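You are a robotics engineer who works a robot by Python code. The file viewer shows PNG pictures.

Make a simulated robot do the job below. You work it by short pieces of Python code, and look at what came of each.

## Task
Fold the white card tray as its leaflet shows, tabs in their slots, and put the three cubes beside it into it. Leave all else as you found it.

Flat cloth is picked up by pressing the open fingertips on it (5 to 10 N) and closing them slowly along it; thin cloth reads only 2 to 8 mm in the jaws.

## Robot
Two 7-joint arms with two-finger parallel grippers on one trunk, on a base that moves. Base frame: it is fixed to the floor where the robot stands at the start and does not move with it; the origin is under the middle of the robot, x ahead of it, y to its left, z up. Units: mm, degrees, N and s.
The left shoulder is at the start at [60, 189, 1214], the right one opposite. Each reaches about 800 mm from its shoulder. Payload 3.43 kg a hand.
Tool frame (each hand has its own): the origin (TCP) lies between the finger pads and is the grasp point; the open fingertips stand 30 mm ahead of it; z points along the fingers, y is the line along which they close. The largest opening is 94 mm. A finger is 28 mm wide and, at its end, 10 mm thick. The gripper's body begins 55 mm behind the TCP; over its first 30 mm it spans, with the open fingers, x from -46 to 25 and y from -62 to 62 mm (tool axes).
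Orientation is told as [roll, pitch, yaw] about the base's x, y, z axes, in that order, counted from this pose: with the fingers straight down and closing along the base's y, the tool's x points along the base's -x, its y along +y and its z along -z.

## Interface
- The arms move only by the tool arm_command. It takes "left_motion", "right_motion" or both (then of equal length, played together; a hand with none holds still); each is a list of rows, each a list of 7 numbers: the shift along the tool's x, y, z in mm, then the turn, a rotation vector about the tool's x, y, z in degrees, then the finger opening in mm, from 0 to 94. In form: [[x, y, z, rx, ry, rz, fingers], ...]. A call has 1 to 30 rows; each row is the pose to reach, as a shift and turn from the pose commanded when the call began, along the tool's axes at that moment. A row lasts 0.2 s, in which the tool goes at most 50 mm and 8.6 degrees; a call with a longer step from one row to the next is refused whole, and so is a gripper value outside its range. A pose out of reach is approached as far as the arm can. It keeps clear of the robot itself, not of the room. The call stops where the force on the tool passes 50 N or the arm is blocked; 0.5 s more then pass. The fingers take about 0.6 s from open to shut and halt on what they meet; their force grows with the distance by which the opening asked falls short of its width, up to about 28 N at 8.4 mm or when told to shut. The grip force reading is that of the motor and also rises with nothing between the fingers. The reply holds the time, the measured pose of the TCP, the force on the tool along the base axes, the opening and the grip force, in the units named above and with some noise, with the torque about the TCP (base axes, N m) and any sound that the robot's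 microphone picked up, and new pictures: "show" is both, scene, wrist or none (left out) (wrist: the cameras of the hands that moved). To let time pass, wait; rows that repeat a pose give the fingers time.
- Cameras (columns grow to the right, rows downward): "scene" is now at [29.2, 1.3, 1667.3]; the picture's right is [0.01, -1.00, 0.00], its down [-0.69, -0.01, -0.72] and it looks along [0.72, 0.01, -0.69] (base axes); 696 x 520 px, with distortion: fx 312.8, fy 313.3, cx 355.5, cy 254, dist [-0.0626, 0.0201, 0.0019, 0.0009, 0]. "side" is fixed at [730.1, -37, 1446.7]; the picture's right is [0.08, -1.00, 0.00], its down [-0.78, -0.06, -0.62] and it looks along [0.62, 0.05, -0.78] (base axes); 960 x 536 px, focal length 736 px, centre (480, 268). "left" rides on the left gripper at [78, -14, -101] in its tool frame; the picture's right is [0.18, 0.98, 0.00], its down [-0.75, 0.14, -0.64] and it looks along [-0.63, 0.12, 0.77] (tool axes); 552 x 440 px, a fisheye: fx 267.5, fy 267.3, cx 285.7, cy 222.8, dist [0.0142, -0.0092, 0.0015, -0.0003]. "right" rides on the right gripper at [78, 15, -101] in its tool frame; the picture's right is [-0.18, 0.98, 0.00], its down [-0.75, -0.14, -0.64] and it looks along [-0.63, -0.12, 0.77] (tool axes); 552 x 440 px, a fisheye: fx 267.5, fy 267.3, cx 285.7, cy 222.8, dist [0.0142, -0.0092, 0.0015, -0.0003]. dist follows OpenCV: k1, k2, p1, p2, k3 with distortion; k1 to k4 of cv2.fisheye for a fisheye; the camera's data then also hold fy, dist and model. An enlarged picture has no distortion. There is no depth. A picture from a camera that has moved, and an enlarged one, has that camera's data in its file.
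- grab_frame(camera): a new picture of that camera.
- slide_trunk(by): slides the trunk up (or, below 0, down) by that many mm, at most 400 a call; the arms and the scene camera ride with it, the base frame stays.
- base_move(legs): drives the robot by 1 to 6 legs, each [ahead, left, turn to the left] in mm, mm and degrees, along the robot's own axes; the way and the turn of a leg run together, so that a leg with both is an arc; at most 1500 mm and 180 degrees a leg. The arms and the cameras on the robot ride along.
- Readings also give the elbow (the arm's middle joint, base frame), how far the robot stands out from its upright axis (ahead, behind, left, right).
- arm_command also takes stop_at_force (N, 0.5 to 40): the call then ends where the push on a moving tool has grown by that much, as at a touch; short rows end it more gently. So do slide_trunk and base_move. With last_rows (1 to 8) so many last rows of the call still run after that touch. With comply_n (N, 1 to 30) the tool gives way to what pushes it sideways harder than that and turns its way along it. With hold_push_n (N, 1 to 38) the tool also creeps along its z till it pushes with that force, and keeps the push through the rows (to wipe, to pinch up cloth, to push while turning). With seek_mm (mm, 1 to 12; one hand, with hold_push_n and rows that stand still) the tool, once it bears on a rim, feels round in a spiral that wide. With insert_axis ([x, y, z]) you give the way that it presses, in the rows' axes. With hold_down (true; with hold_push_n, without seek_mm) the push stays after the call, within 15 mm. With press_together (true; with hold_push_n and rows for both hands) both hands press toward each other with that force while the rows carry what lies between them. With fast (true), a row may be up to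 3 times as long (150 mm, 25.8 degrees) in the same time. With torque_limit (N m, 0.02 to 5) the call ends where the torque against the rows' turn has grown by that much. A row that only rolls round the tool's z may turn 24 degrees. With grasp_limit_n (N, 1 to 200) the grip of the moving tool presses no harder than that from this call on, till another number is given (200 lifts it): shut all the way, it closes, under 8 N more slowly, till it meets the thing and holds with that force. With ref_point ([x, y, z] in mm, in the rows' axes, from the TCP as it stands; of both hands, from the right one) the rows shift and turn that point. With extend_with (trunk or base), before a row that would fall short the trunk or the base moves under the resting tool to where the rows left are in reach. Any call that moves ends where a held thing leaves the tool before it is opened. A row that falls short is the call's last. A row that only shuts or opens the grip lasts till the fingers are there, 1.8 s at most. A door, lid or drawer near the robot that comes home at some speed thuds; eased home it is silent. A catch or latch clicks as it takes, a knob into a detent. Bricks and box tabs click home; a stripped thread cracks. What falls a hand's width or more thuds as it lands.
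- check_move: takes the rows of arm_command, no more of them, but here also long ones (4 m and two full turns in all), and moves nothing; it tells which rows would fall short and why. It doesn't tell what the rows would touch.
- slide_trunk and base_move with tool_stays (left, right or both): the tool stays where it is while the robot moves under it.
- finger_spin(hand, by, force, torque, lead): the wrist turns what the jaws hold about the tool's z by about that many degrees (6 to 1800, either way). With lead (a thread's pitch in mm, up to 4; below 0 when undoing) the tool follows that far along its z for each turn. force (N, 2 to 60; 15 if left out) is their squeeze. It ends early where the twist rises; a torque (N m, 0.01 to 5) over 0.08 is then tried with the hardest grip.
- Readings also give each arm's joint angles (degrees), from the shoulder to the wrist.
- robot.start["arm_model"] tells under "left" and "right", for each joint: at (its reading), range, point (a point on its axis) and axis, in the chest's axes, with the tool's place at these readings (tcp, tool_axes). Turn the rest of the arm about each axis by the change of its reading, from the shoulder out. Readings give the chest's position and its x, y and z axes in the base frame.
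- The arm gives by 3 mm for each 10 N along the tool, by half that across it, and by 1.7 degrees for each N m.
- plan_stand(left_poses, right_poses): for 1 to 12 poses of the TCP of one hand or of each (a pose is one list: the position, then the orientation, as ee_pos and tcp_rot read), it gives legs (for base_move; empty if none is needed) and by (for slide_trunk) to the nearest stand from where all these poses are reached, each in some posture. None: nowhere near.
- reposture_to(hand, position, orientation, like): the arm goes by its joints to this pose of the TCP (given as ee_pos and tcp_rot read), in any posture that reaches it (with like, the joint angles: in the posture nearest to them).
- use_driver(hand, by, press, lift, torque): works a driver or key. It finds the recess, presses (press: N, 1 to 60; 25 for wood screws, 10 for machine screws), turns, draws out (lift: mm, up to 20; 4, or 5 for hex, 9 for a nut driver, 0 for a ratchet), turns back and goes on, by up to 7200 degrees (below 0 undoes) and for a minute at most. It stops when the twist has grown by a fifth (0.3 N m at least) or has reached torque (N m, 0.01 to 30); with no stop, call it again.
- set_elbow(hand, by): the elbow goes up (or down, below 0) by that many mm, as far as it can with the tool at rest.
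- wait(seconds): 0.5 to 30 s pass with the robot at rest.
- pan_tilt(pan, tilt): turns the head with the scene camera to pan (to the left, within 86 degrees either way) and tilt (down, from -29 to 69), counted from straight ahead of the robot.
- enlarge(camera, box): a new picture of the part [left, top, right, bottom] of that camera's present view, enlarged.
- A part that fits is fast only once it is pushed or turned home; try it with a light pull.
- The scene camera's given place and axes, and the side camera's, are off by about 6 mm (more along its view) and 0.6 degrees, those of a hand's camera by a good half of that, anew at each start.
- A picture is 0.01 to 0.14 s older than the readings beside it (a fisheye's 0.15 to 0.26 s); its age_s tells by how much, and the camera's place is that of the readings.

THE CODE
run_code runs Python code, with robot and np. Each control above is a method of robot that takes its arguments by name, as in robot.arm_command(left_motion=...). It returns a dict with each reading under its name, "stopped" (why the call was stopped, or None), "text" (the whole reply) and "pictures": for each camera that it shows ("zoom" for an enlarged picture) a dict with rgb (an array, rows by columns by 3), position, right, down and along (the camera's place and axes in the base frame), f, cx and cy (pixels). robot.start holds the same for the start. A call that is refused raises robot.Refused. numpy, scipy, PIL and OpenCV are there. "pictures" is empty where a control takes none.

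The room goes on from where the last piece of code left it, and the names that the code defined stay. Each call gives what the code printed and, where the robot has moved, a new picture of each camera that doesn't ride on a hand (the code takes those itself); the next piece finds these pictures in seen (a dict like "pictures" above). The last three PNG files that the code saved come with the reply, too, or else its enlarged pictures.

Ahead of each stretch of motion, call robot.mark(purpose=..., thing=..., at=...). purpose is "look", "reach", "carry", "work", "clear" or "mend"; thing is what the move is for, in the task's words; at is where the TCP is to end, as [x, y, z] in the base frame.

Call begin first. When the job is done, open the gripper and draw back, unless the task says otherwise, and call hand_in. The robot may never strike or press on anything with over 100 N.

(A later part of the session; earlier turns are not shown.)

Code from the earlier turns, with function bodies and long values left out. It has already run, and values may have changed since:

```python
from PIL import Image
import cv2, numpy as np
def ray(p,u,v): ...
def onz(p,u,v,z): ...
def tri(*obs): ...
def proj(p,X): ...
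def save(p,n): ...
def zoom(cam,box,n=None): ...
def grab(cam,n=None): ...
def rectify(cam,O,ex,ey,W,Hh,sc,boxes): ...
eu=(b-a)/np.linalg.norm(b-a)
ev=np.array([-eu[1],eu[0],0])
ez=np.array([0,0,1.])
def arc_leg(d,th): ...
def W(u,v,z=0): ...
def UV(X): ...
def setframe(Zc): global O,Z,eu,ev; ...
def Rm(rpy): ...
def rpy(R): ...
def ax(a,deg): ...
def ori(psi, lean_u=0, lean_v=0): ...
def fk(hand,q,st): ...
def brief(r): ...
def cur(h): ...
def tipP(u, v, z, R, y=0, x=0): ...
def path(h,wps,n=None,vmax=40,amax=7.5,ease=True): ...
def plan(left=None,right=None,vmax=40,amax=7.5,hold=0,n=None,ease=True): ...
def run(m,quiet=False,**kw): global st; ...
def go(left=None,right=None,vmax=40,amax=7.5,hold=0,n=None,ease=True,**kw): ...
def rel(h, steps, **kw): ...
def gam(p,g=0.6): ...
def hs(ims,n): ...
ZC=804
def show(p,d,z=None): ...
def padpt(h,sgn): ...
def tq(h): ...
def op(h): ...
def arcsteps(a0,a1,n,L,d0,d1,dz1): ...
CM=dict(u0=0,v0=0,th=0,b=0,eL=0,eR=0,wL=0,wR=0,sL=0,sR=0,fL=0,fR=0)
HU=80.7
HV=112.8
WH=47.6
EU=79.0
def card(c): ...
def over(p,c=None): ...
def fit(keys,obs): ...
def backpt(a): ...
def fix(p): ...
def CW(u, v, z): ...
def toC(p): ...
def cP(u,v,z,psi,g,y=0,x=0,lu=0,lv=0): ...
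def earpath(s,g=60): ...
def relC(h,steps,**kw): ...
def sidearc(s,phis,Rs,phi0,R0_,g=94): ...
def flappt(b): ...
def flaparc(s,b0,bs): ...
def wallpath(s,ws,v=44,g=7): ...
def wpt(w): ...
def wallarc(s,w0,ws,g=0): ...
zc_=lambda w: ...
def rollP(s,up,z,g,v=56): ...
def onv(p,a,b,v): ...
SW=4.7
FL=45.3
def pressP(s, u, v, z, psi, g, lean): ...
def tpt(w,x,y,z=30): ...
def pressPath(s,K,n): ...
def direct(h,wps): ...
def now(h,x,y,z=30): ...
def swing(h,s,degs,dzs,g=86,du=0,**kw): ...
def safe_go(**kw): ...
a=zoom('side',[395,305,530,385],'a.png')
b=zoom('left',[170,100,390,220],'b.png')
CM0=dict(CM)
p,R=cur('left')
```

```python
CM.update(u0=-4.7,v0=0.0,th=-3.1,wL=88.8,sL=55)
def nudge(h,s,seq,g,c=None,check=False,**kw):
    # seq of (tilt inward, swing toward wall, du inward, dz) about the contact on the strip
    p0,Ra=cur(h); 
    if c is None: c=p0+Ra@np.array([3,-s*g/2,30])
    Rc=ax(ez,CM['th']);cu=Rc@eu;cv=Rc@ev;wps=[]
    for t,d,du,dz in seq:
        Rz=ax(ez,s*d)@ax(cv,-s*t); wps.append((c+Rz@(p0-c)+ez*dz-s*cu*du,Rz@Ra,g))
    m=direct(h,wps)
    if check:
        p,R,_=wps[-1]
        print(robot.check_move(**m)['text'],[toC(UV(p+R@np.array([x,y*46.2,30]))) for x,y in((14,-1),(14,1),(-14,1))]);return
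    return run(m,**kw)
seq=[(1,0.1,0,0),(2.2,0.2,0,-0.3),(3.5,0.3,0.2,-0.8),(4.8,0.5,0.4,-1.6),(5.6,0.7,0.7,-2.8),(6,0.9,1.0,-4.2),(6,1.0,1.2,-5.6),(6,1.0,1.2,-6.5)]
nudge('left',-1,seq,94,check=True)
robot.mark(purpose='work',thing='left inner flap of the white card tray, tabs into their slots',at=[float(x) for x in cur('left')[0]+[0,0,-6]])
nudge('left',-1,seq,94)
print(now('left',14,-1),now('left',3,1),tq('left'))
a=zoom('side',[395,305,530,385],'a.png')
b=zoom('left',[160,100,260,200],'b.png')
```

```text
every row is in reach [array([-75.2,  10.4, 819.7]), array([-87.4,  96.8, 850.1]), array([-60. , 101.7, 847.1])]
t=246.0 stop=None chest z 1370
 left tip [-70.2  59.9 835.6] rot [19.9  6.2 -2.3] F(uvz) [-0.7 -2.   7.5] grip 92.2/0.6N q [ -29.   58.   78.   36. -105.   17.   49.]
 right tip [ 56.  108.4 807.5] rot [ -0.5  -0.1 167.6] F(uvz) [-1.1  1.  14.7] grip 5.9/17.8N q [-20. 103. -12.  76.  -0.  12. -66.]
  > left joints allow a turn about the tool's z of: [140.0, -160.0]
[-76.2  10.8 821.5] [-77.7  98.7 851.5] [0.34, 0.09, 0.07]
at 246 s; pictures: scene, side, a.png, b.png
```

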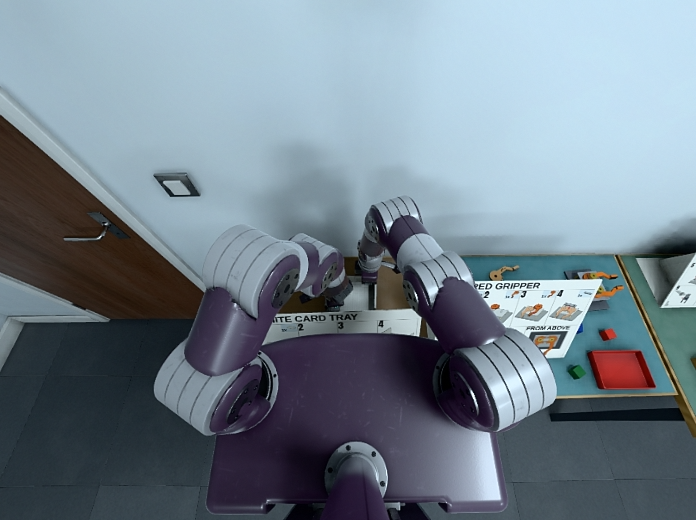

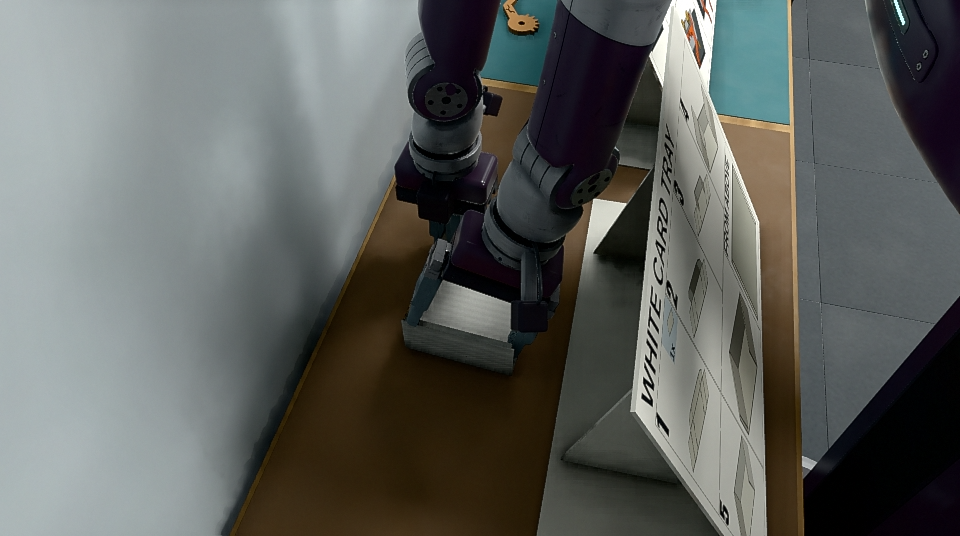

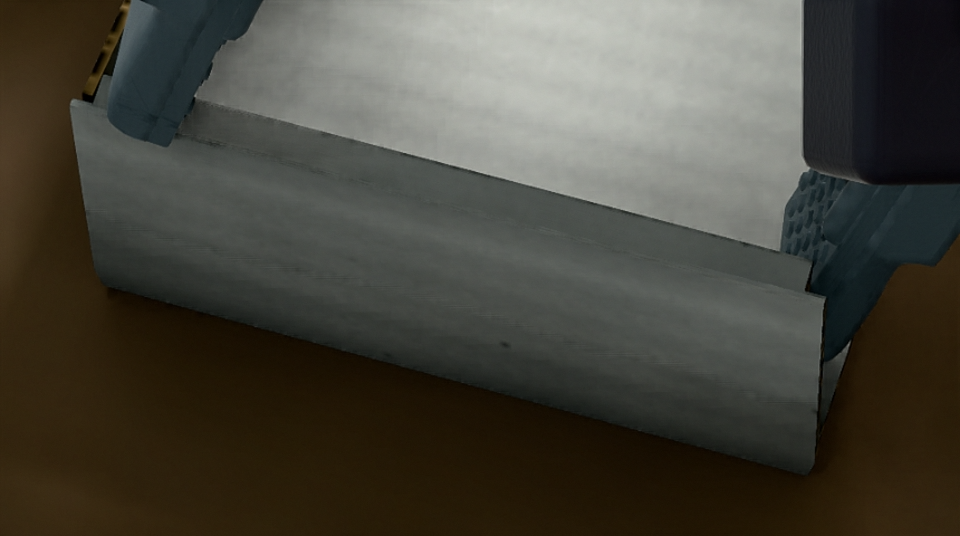

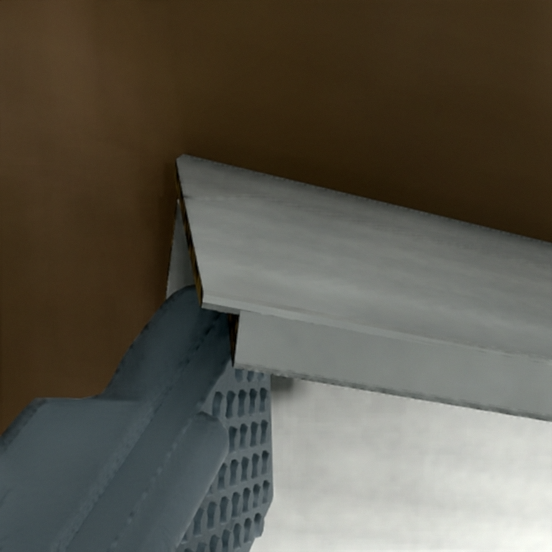

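```python
CM0=dict(CM)
fit(['u0','v0','th','wL'],[(a,'wallL',0,(811,466)),(a,'wallL',1,(824,299)),(a,'wallL',2,(72,102)),(a,'wallL',3,(101,280))])
for s_ in (50,60,70,80,90,100):
    c=dict(CM);c['sL']=s_
    P=card(c)['stripL']; n=np.cross(P[1]-P[0],P[3]-P[0]);n/=np.linalg.norm(n); n*=np.sign(n[2])
    print(s_,proj(fix(a),P[1]),proj(fix(a),P[1]+n*0.9+eu*0.9))
print(now('left',14,-1),now('left',3,1))
CM.update(CM0)
z=zoom('side',[495,325,540,375],'c.png')
y=zoom('scene',[310,265,360,320]);Image.fromarray(gam(y)).save('b.png')
```

```text
{'u0': -5.4, 'v0': -0.3, 'th': -3.0, 'wL': 89.8} res mm [ 0.5  0.3  0.3 -0.1 -0.2  0.1 -0.6 -0.4]
50 [[812.2 260.9]] [[812.7 256.4]]
60 [[813.  260.7]] [[813.7 255.1]]
70 [[813.5 261.6]] [[814.4 254.9]]
80 [[813.7 263.3]] [[814.9 255.7]]
90 [[813.6 266. ]] [[815.2 257.4]]
100 [[813.3 269.5]] [[815.2 260.1]]
[-75.5  11.2 821.5] [-77.   99.1 851.5]
at 246 s; pictures: c.png, b.png
```

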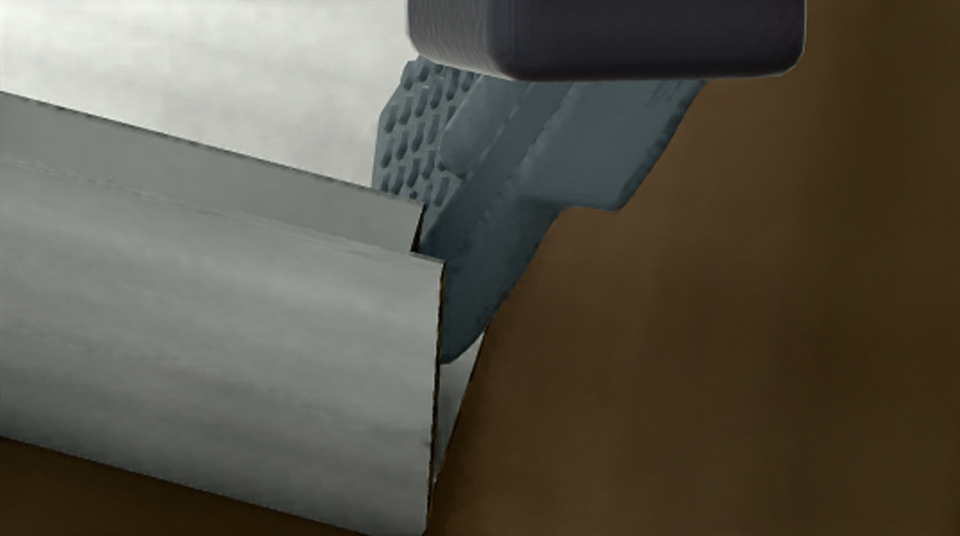

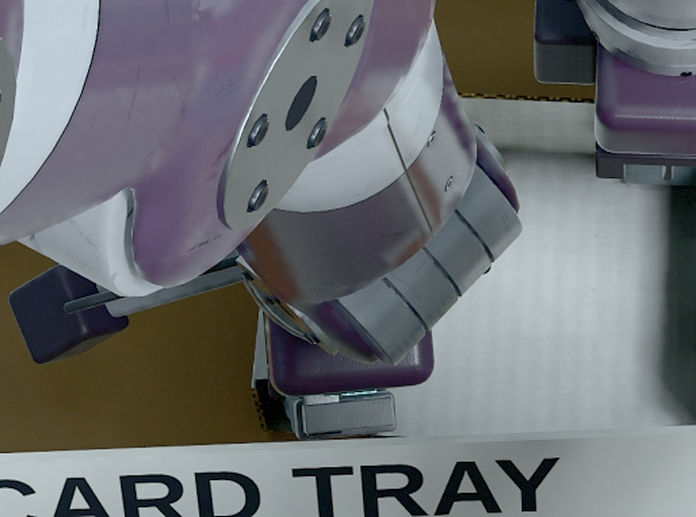

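```python
seq=[(0,-0.03*i,0.0,-0.75*i) for i in range(1,9)]
nudge('left',-1,seq,94)
print(now('left',14,-1),now('left',3,1),tq('left'))
a=zoom('side',[395,305,530,385],'a.png')
b=zoom('left',[160,100,260,200],'b.png')
y=zoom('scene',[316,296,340,314]);Image.fromarray(gam(y)).save('c.png')
```

```text
t=248.0 stop=None chest z 1370
 left tip [-69.2  60.  835.3] rot [21.1  6.3 -1.8] F(uvz) [-1.3 -5.  17.7] grip 92.3/0.7N q [ -30.   58.   78.   35. -105.   18.   50.]
 right tip [ 56.  108.4 807.5] rot [ -0.6  -0.1 167.5] F(uvz) [ 1.   2.8 16.5] grip 5.9/17.5N q [-20. 103. -12.  76.  -1.  13. -66.]
  > left joints allow a turn about the tool's z of: [260.0, -110.0]
[-75.   11.2 820.3] [-76.9  98.5 852.1] [0.87, 0.27, 0.16]
at 248 s; pictures: scene, side, a.png, b.png, c.png
```

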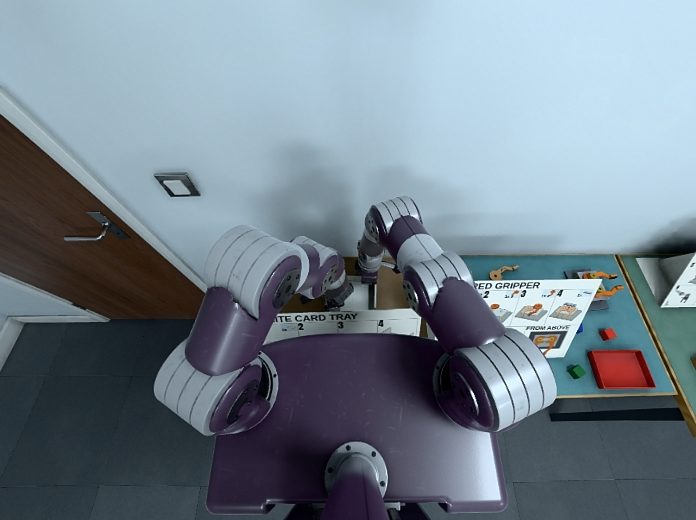

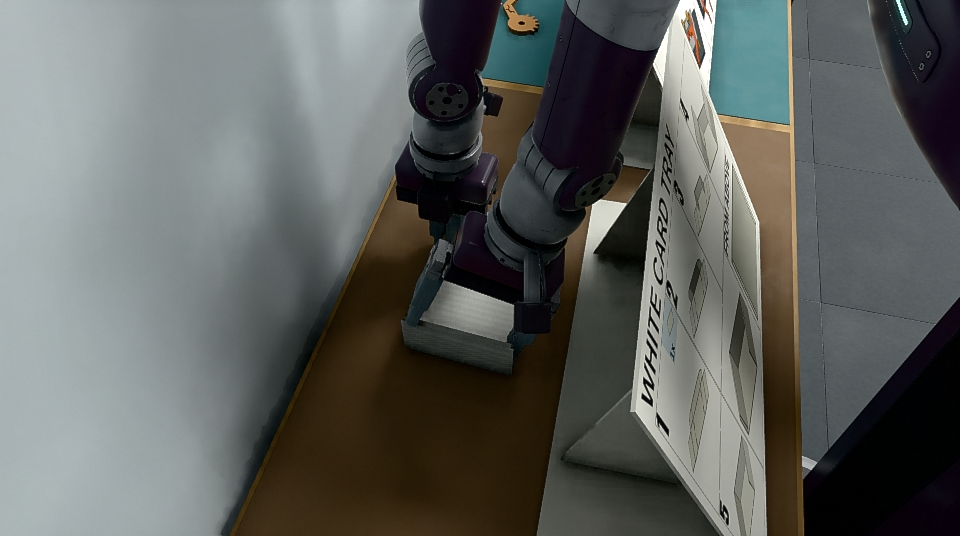

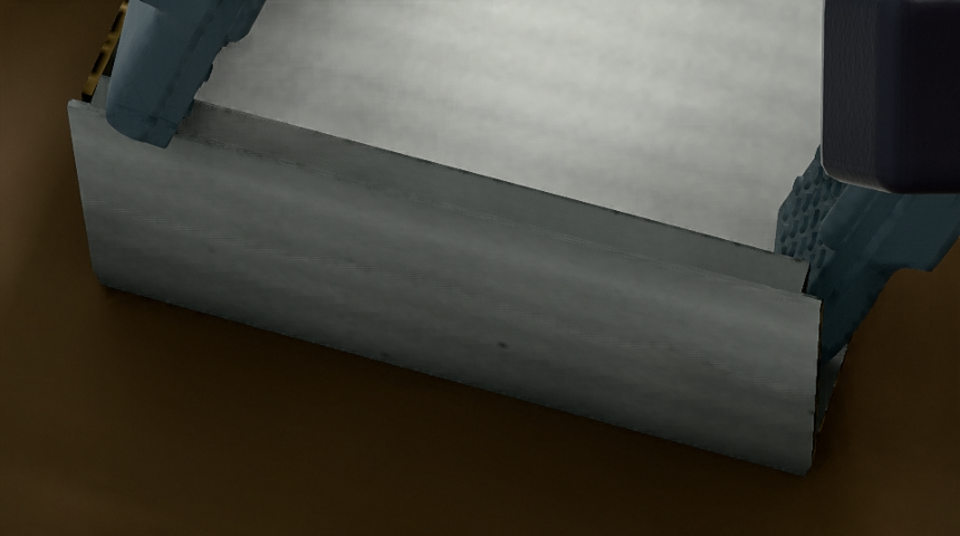

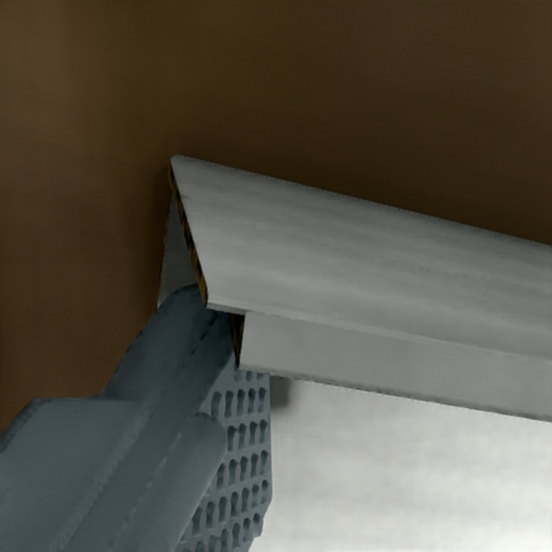

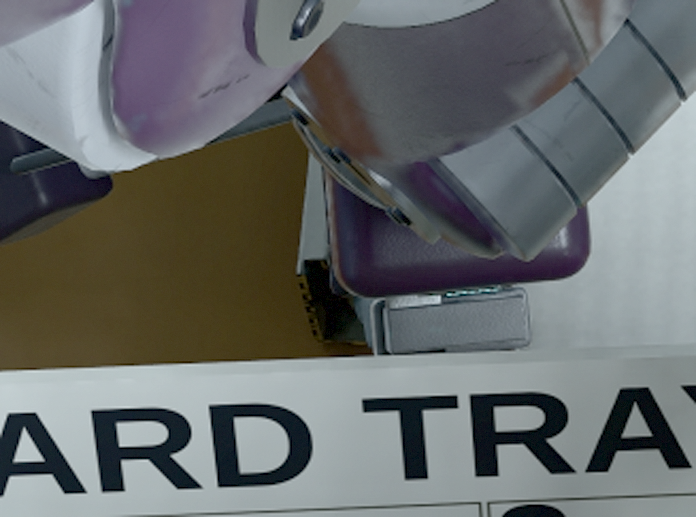

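```python
seq=[(0,0.1,0,1),(0,0.3,0,2),(0,0.6,0,3),(0,0.9,0,3),(0,1.2,0,3),(0,1.5,0,3),(0,1.8,0,3),(0,2.1,0,3),(0,2.3,0,3)]
nudge('left',-1,seq,94)
print(now('left',14,-1),now('left',3,1),tq('left'))
a=zoom('side',[395,305,530,385],'a.png')
b=zoom('left',[160,100,260,200],'b.png')
y=zoom('scene',[316,296,340,314]);Image.fromarray(gam(y)).save('c.png')
```

```text
t=250.0 stop=None chest z 1370
 left tip [-69.1  59.8 834.8] rot [20.5  6.1 -3.4] F(uvz) [ 2.9 -3.5 13.3] grip 92.4/1.2N q [ -29.   57.   80.   34. -107.   17.   50.]
 right tip [ 56.1 108.3 807.4] rot [ -0.5  -0.1 167.5] F(uvz) [-1.4  0.5 14. ] grip 5.9/17.6N q [-20. 103. -12.  76.  -0.  12. -66.]
  > left joints allow a turn about the tool's z of: [260.0, -160.0]
[-76.   11.  820.2] [-75.8  98.8 851.2] [0.55, -0.1, 0.48]
at 250 s; pictures: scene, side, a.png, b.png, c.png
```

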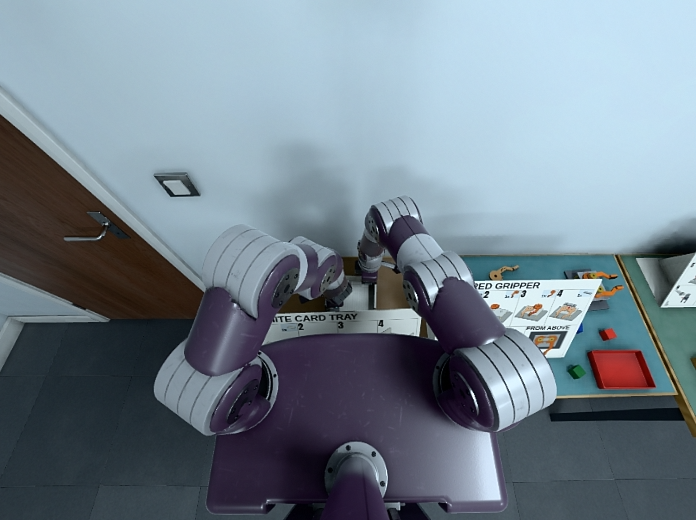

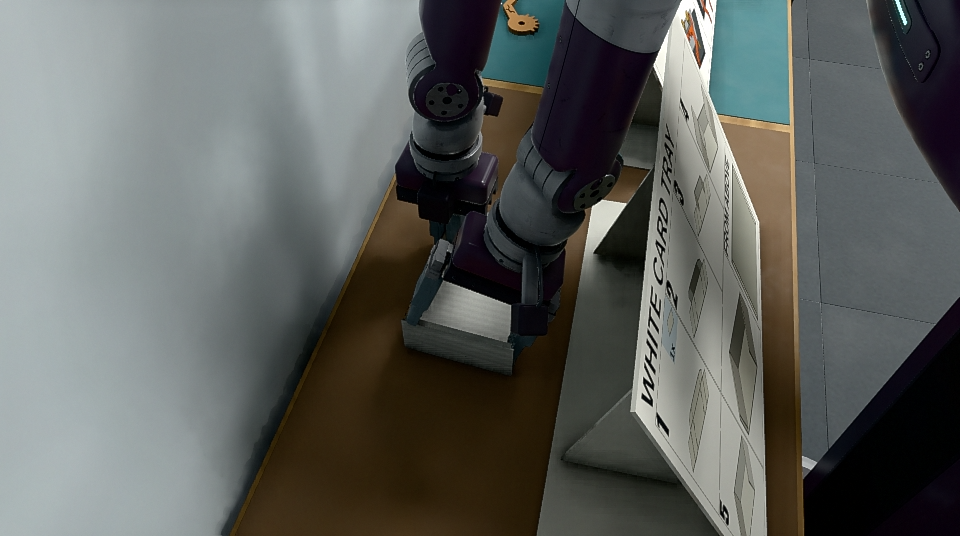

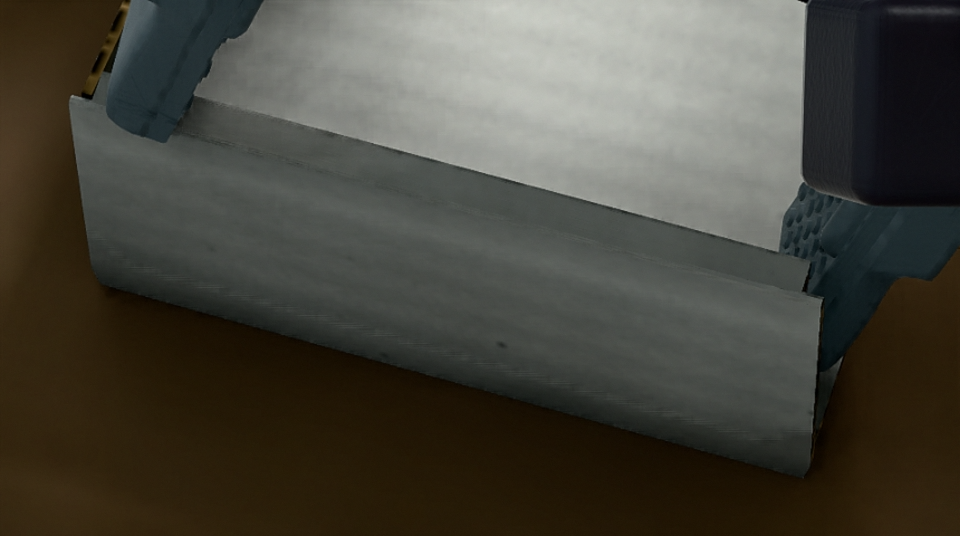

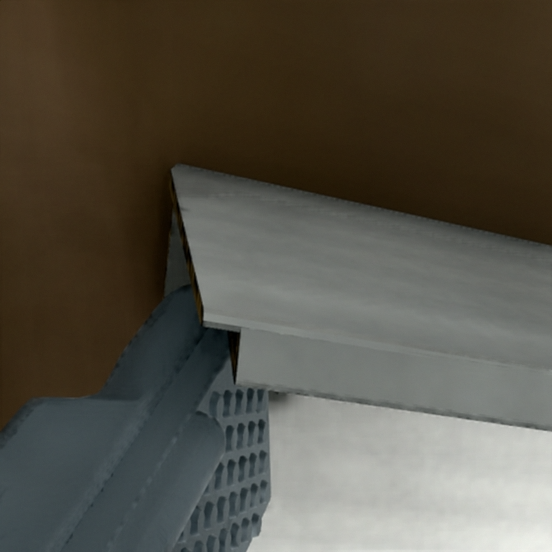

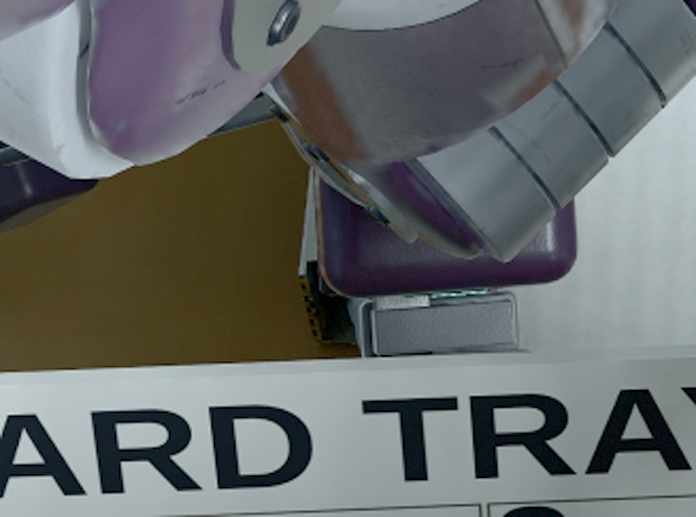

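```python
def nudge(h,s,seq,g,c=None,check=False,**kw):
    # seq of (tilt inward, swing toward wall, du inward, dz[, unlean, dv]) about the contact on the strip
    p0,Ra=cur(h); 
    if c is None: c=p0+Ra@np.array([3,-s*g/2,30])
    Rc=ax(ez,CM['th']);cu=Rc@eu;cv=Rc@ev;wps=[]
    for q in seq:
        t,d,du,dz,ul,dv=(list(q)+[0,0])[:6]
        Rz=ax(ez,s*d)@ax(cv,-s*t)@ax(cu,-ul); wps.append((c+Rz@(p0-c)+ez*dz-s*cu*du+cv*dv,Rz@Ra,g))
    m=direct(h,wps)
    if check:
        p,R,_=wps[-1]
        print(robot.check_move(**m)['text'],[toC(UV(p+R@np.array([x,y*46.2,30]))) for x,y in((14,-1),(14,1),(-14,1))]);return
    return run(m,**kw)
seq=[(0,-0.1*i,0.0,-0.9*i,0.2*i,-0.15*i) for i in range(1,11)]
nudge('left',-1,seq,94)
print(now('left',14,-1),now('left',3,1),tq('left'))
a=zoom('side',[395,305,530,385],'a.png')
b=zoom('left',[160,100,260,200],'b.png')
```

```text
t=252.1 stop=None chest z 1370
 left tip [-69.   58.9 833.9] rot [20.6  6.8 -2.9] F(uvz) [-4.2 -5.2 31.2] grip 93.2/2.9N q [ -30.   59.   77.   36. -105.   18.   48.]
 right tip [ 54.5 108.2 806.4] rot [ -0.8  -0.2 167.4] F(uvz) [ 1.2  1.8 15.1] grip 5.9/17.6N q [-20. 103. -12.  76.  -0.  13. -66.]
  > left joints allow a turn about the tool's z of: [260.0, -120.0]
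[-75.6   9.6 819.3] [-75.8  98.1 850.6] [1.6, 0.41, 0.28]
at 252 s; pictures: scene, side, a.png, b.png
```

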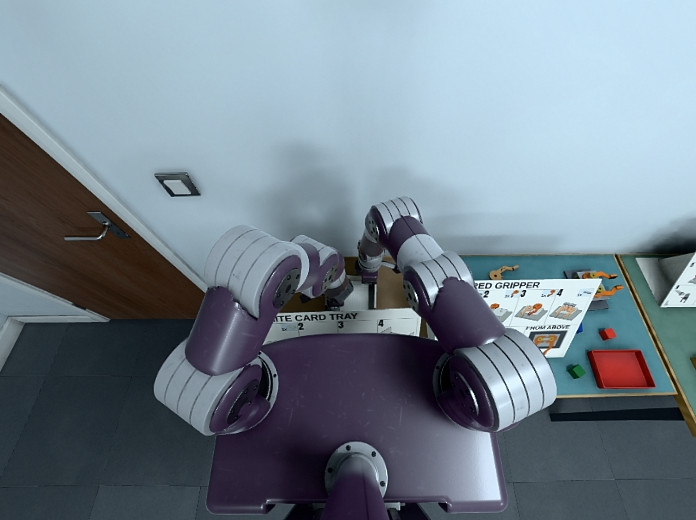

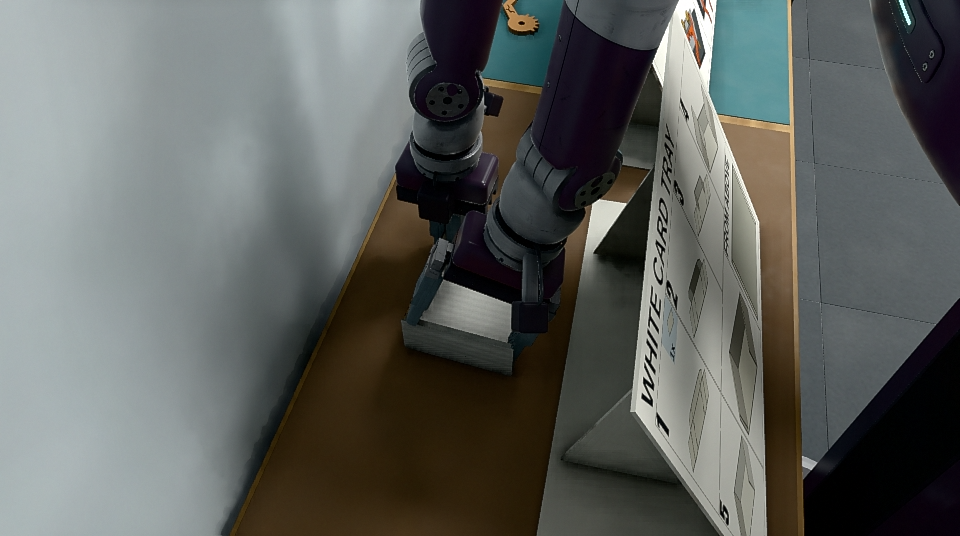

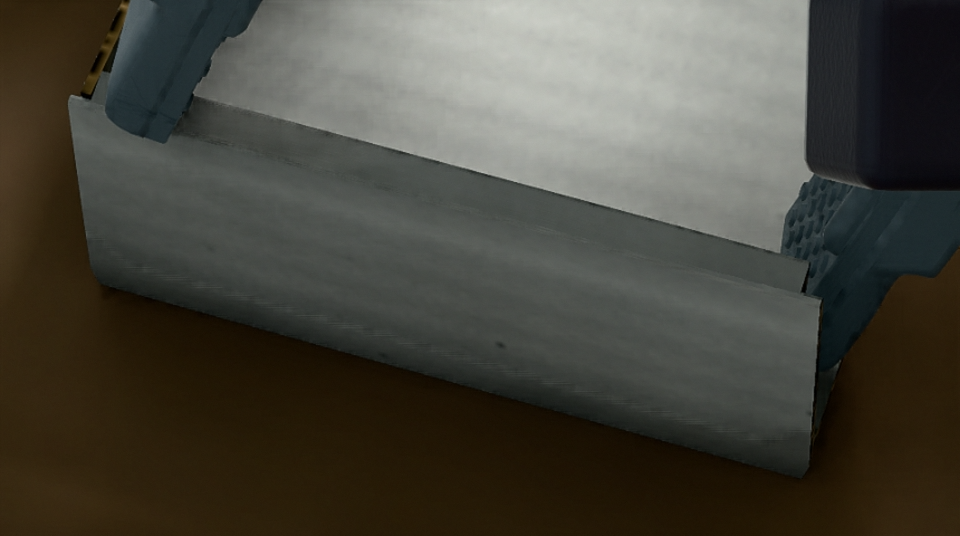

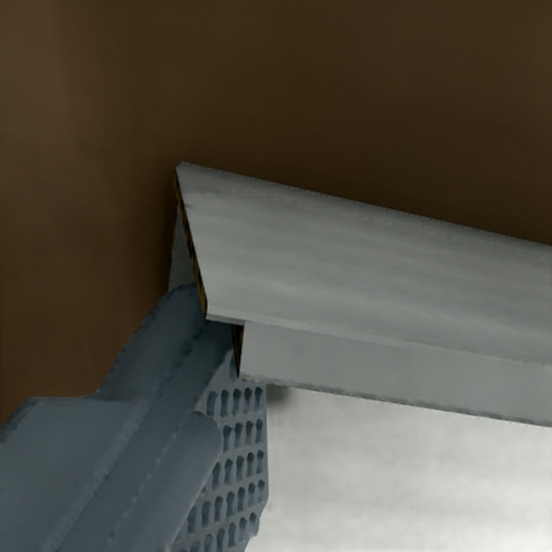

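```python
def nrows(h,s,seq,g):
    p0,Ra=cur(h); c=p0+Ra@np.array([3,-s*g/2,30])
    Rc=ax(ez,CM['th']);cu=Rc@eu;cv=Rc@ev;wps=[]
    for q in seq:
        t,d,du,dz,ul,dv=(list(q)+[0,0])[:6]
        Rz=ax(ez,s*d)@ax(cv,-s*t)@ax(cu,-ul); wps.append((c+Rz@(p0-c)+ez*dz-s*cu*du+cv*dv,Rz@Ra,g))
    return direct(h,wps)
p0,Ra=cur('right');tip=p0+30*Ra[:,2]
steps=[(0,0,2,0,0),(0,0,4,0,14),(0,0,6,0,26),(0,0,14,0,30),(0,0,30,0,32),(0,0,50,1,36),(2,-3,66,4,50),(5,-11,76,8,70),(7,-19,81,11,88),(8,-23,83,12,94)]
wps=[]
for du,dv,dz,l,g in steps:
    R=ax(ev,l)@Ra; wps.append((tip+du*eu+dv*ev+dz*ez-30*R[:,2],R,g))
m=direct('right',wps)
m.update(nrows('left',-1,[(0,-0.4*k,-0.6*k,10*k,-1.0*k,1.0*k) for k in (0.4,0.8,1,1,1,1,1,1,1,1)],94))
t=robot.check_move(**m)['text'];print(t)
if 'every row' in t:
    robot.mark(purpose='clear',thing='back wall of the white card tray',at=[float(x) for x in wps[-1][0]])
    run(m)
    c=grab('right','a.png')
    q=proj(c,card(CM)['wallL']);print(q)
    x0,y0=q.min(0)-12;x1,y1=q.max(0)+12
    d=zoom('right',[float(x0),float(y0),float(x1),float(y1)],'b.png')
    print(now('left',14,-1),now('left',3,1),tq('left'))
```

```text
every row is in reach
t=254.5 stop=None chest z 1369
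 left tip [-70.   60.9 836. ] rot [19.6  6.8 -2.7] F(uvz) [-0.4 -3.  12.6] grip 92.3/0.4N q [ -29.   58.   77.   37. -104.   17.   48.]
 right tip [ 63.7  84.8 884.3] rot [  0.4 -11.6 167.5] F(uvz) [ 0.4 -1.  -0.6] grip 94.0/0.0N q [ -14.   77.    8.   90.   85.   11. -158.]
  > left joints allow a turn about the tool's z of: [260.0, -160.0]
  > right joints allow a turn about the tool's z of: [330.0, -70.0]
[[379.2 213.9]
 [389.9 248. ]
 [285.8 263.1]
 [283.9 227.7]]
[-76.5  11.8 822.3] [-77.2  99.9 851.8] [0.63, 0.18, 0.13]
at 254 s; pictures: scene, side, a.png, b.png
```

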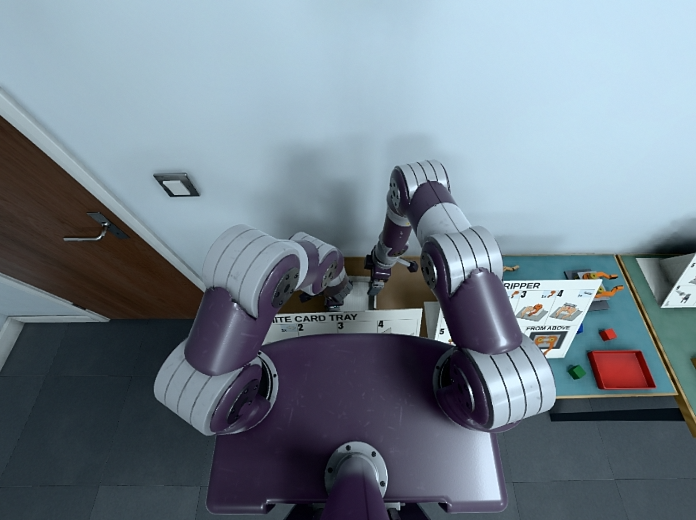

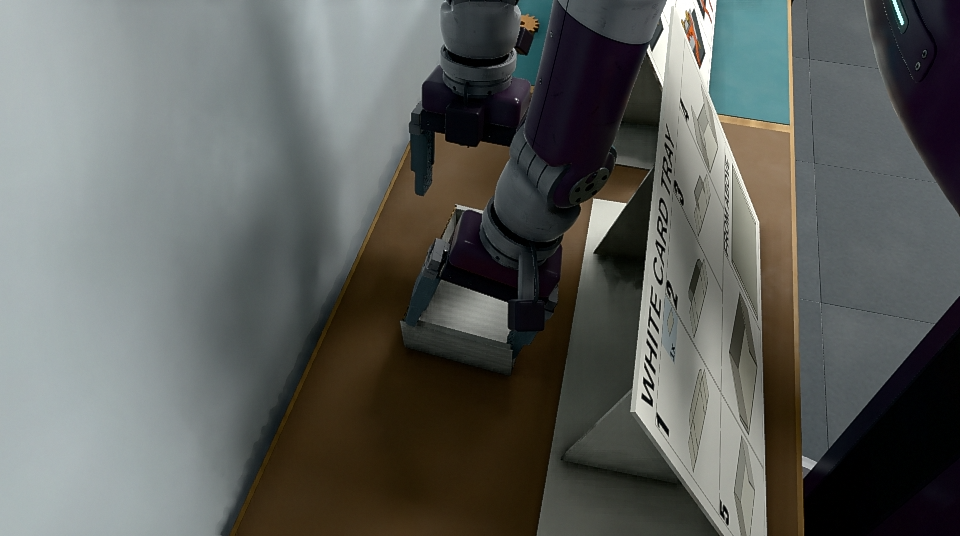

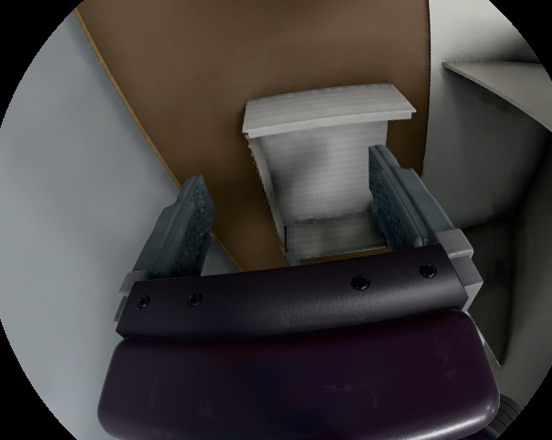

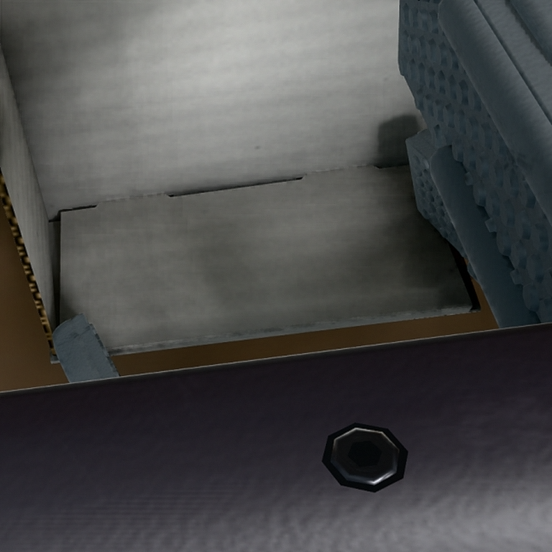

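```python
d1=zoom('right',[280,205,325,240]);d2=zoom('right',[335,195,380,230])
def big(p,box,k=2,g=0.8):
    im=gam(p,g)[box[1]:box[3],box[0]:box[2]]; return cv2.resize(im,None,fx=k,fy=k,interpolation=cv2.INTER_CUBIC)
Image.fromarray(big(d1,[0,150,552,450])).save('a.png');Image.fromarray(big(d2,[0,150,552,450])).save('b.png')
print(UV(np.array(d1['position'])),d1['f'])
Image.fromarray(over(d)).save('c.png')
```

```text
[164.9  66.5 996.7] 2059.2
at 254 s; pictures: a.png, b.png, c.png
```

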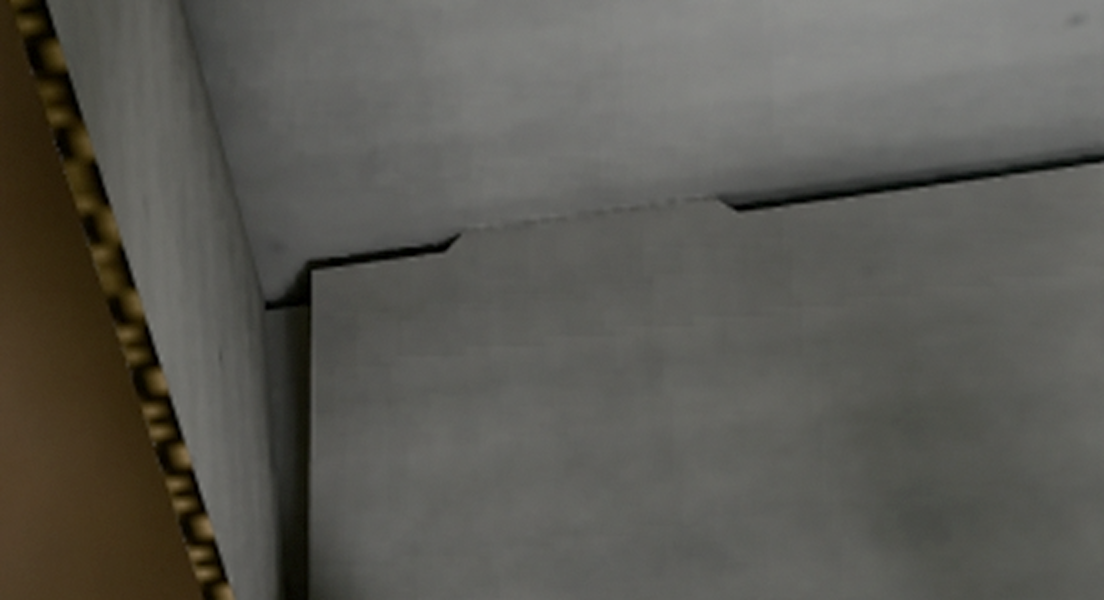

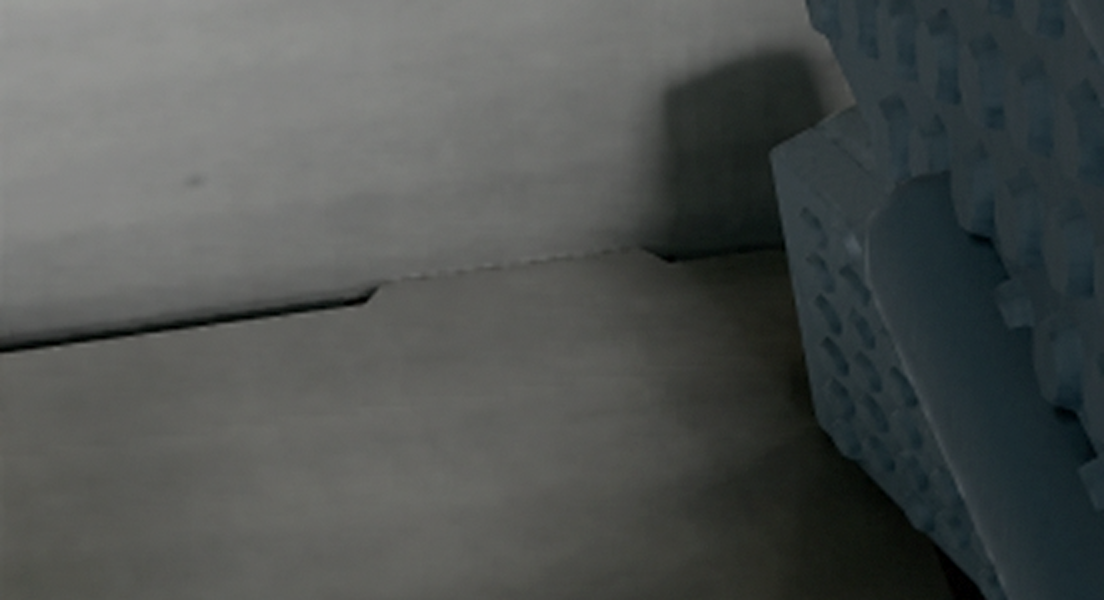

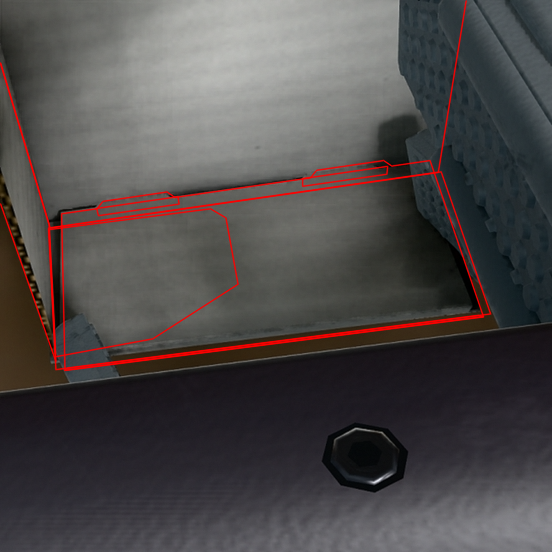

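```python
tgt=cP(80,56,858,90,72,lu=21)
robot.mark(purpose='reach',thing='locked right wall of the white card tray, to steady it',at=[float(x) for x in tgt[0]-[0,0,8]])
safe_go(right=[tgt],vmax=12,quiet=True)
rel('right',[(0,0,-1.5*i,72) for i in range(1,10)],stop_at_force=7)
c=grab('right','a.png')
def tabview(n='b.png'):
    c=grab('right')
    q=proj(c,W(*CW(-76,88,806)))[0]
    d1=zoom('right',[float(q[0]-24),float(q[1]-18),float(q[0]+24),float(q[1]+18)])
    Image.fromarray(big(d1,[0,150,552,420])).save(n); return d1
d1=tabview()
```

```text
t=258.6 stop=stopped in row 7 (right hand): the force on the tool changed by as much as was asked; the commanded pose now lies on the row's line, as far along as the tool got chest z 1365
 left tip [-69.3  60.8 837.1] rot [20.   6.7 -2.7] F(uvz) [ 0.3 -0.6  3. ] grip 92.3/0.5N q [ -29.   56.   78.   38. -104.   18.   48.]
 right tip [ 79.1  53.  850.6] rot [  0.  -21.3 167.6] F(uvz) [ 0.6 -0.2  1.2] grip 72.1/0.2N q [  -6.   62.   54.   60.   87.   21. -167.]
  > right joints allow a turn about the tool's z of: [360.0, -50.0]
  > stopped in row 7 (right hand): the force on the tool changed by as much as was asked; the commanded pose now lies on the row's line, as far along as the tool got
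at 259 s; pictures: scene, side, a.png, b.png
```

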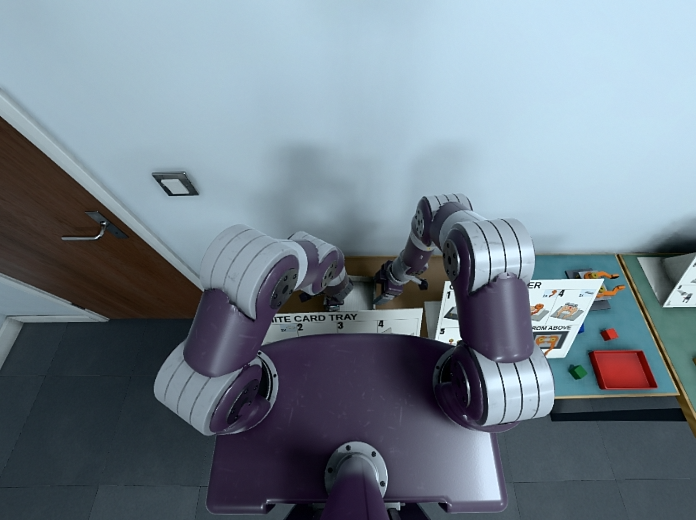

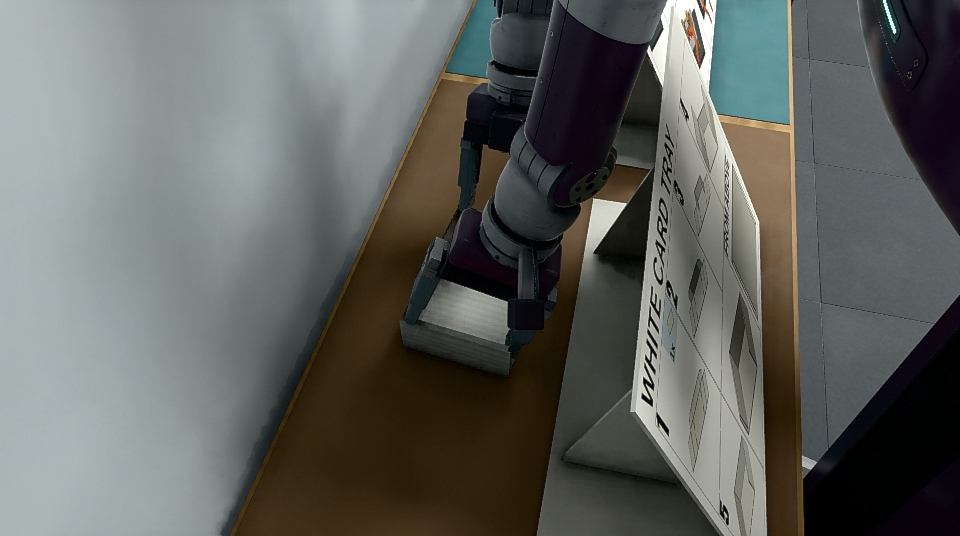

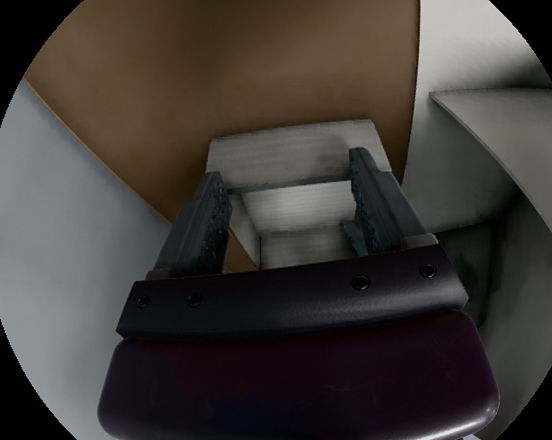

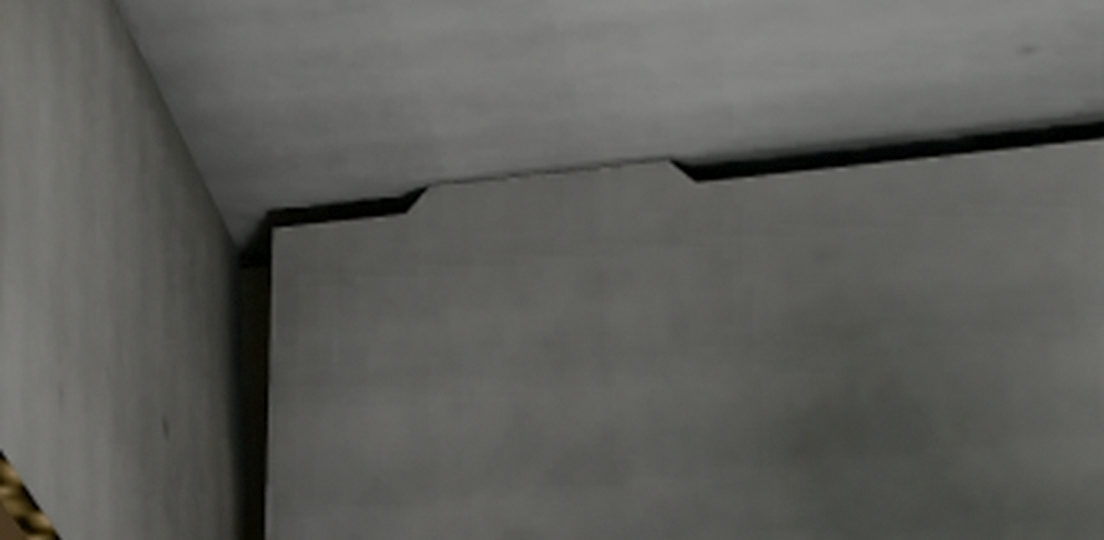

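```python
def rrows(h,steps):
    p0,Ra=cur(h)
    return {h+'_motion':[[float(x) for x in Ra.T@(eu*s[0]+ev*s[1]+ez*s[2])]+[0.,0.,0.,float(s[3])] for s in steps]}
sw=[0,0,0.2,0.5,0.9,1.3,1.7,2.1,2.5,2.8,3.0]
m=nrows('left',-1,[(0,d,0,0.4*min(1,i/2)) for i,d in enumerate(sw)],94)
m.update(rrows('right',[(0,0,-min(4.5,1.5*(i+1)),72) for i in range(len(sw))]))
robot.mark(purpose='work',thing='left inner flap of the white card tray, tabs into their slots',at=[float(x) for x in cur('left')[0]+[0,0,-3]])
run(m)
print(now('left',14,-1),now('left',3,1),tq('left'))
d1=tabview()
a=zoom('side',[395,305,530,385],'a.png')
b=zoom('left',[160,100,260,200],'c.png')
```

```text
t=261.0 stop=None chest z 1365
 left tip [-71.   61.3 835.6] rot [19.5  6.4 -5.6] F(uvz) [1.3 0.2 1.9] grip 92.3/0.1N q [ -28.   55.   80.   37. -108.   16.   47.]
 right tip [ 78.4  53.9 849.8] rot [ -0.5 -21.4 167.9] F(uvz) [-1.1 -1.8 10.2] grip 71.8/0.1N q [  -6.   61.   59.   55.   85.   21. -165.]
  > left joints allow a turn about the tool's z of: [260.0, -150.0]
  > right joints allow a turn about the tool's z of: [360.0, -50.0]
[-79.7  12.5 821.8] [-76.1 100.6 851.2] [0.09, -0.03, -0.03]
at 261 s; pictures: scene, side, b.png, a.png, c.png
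```

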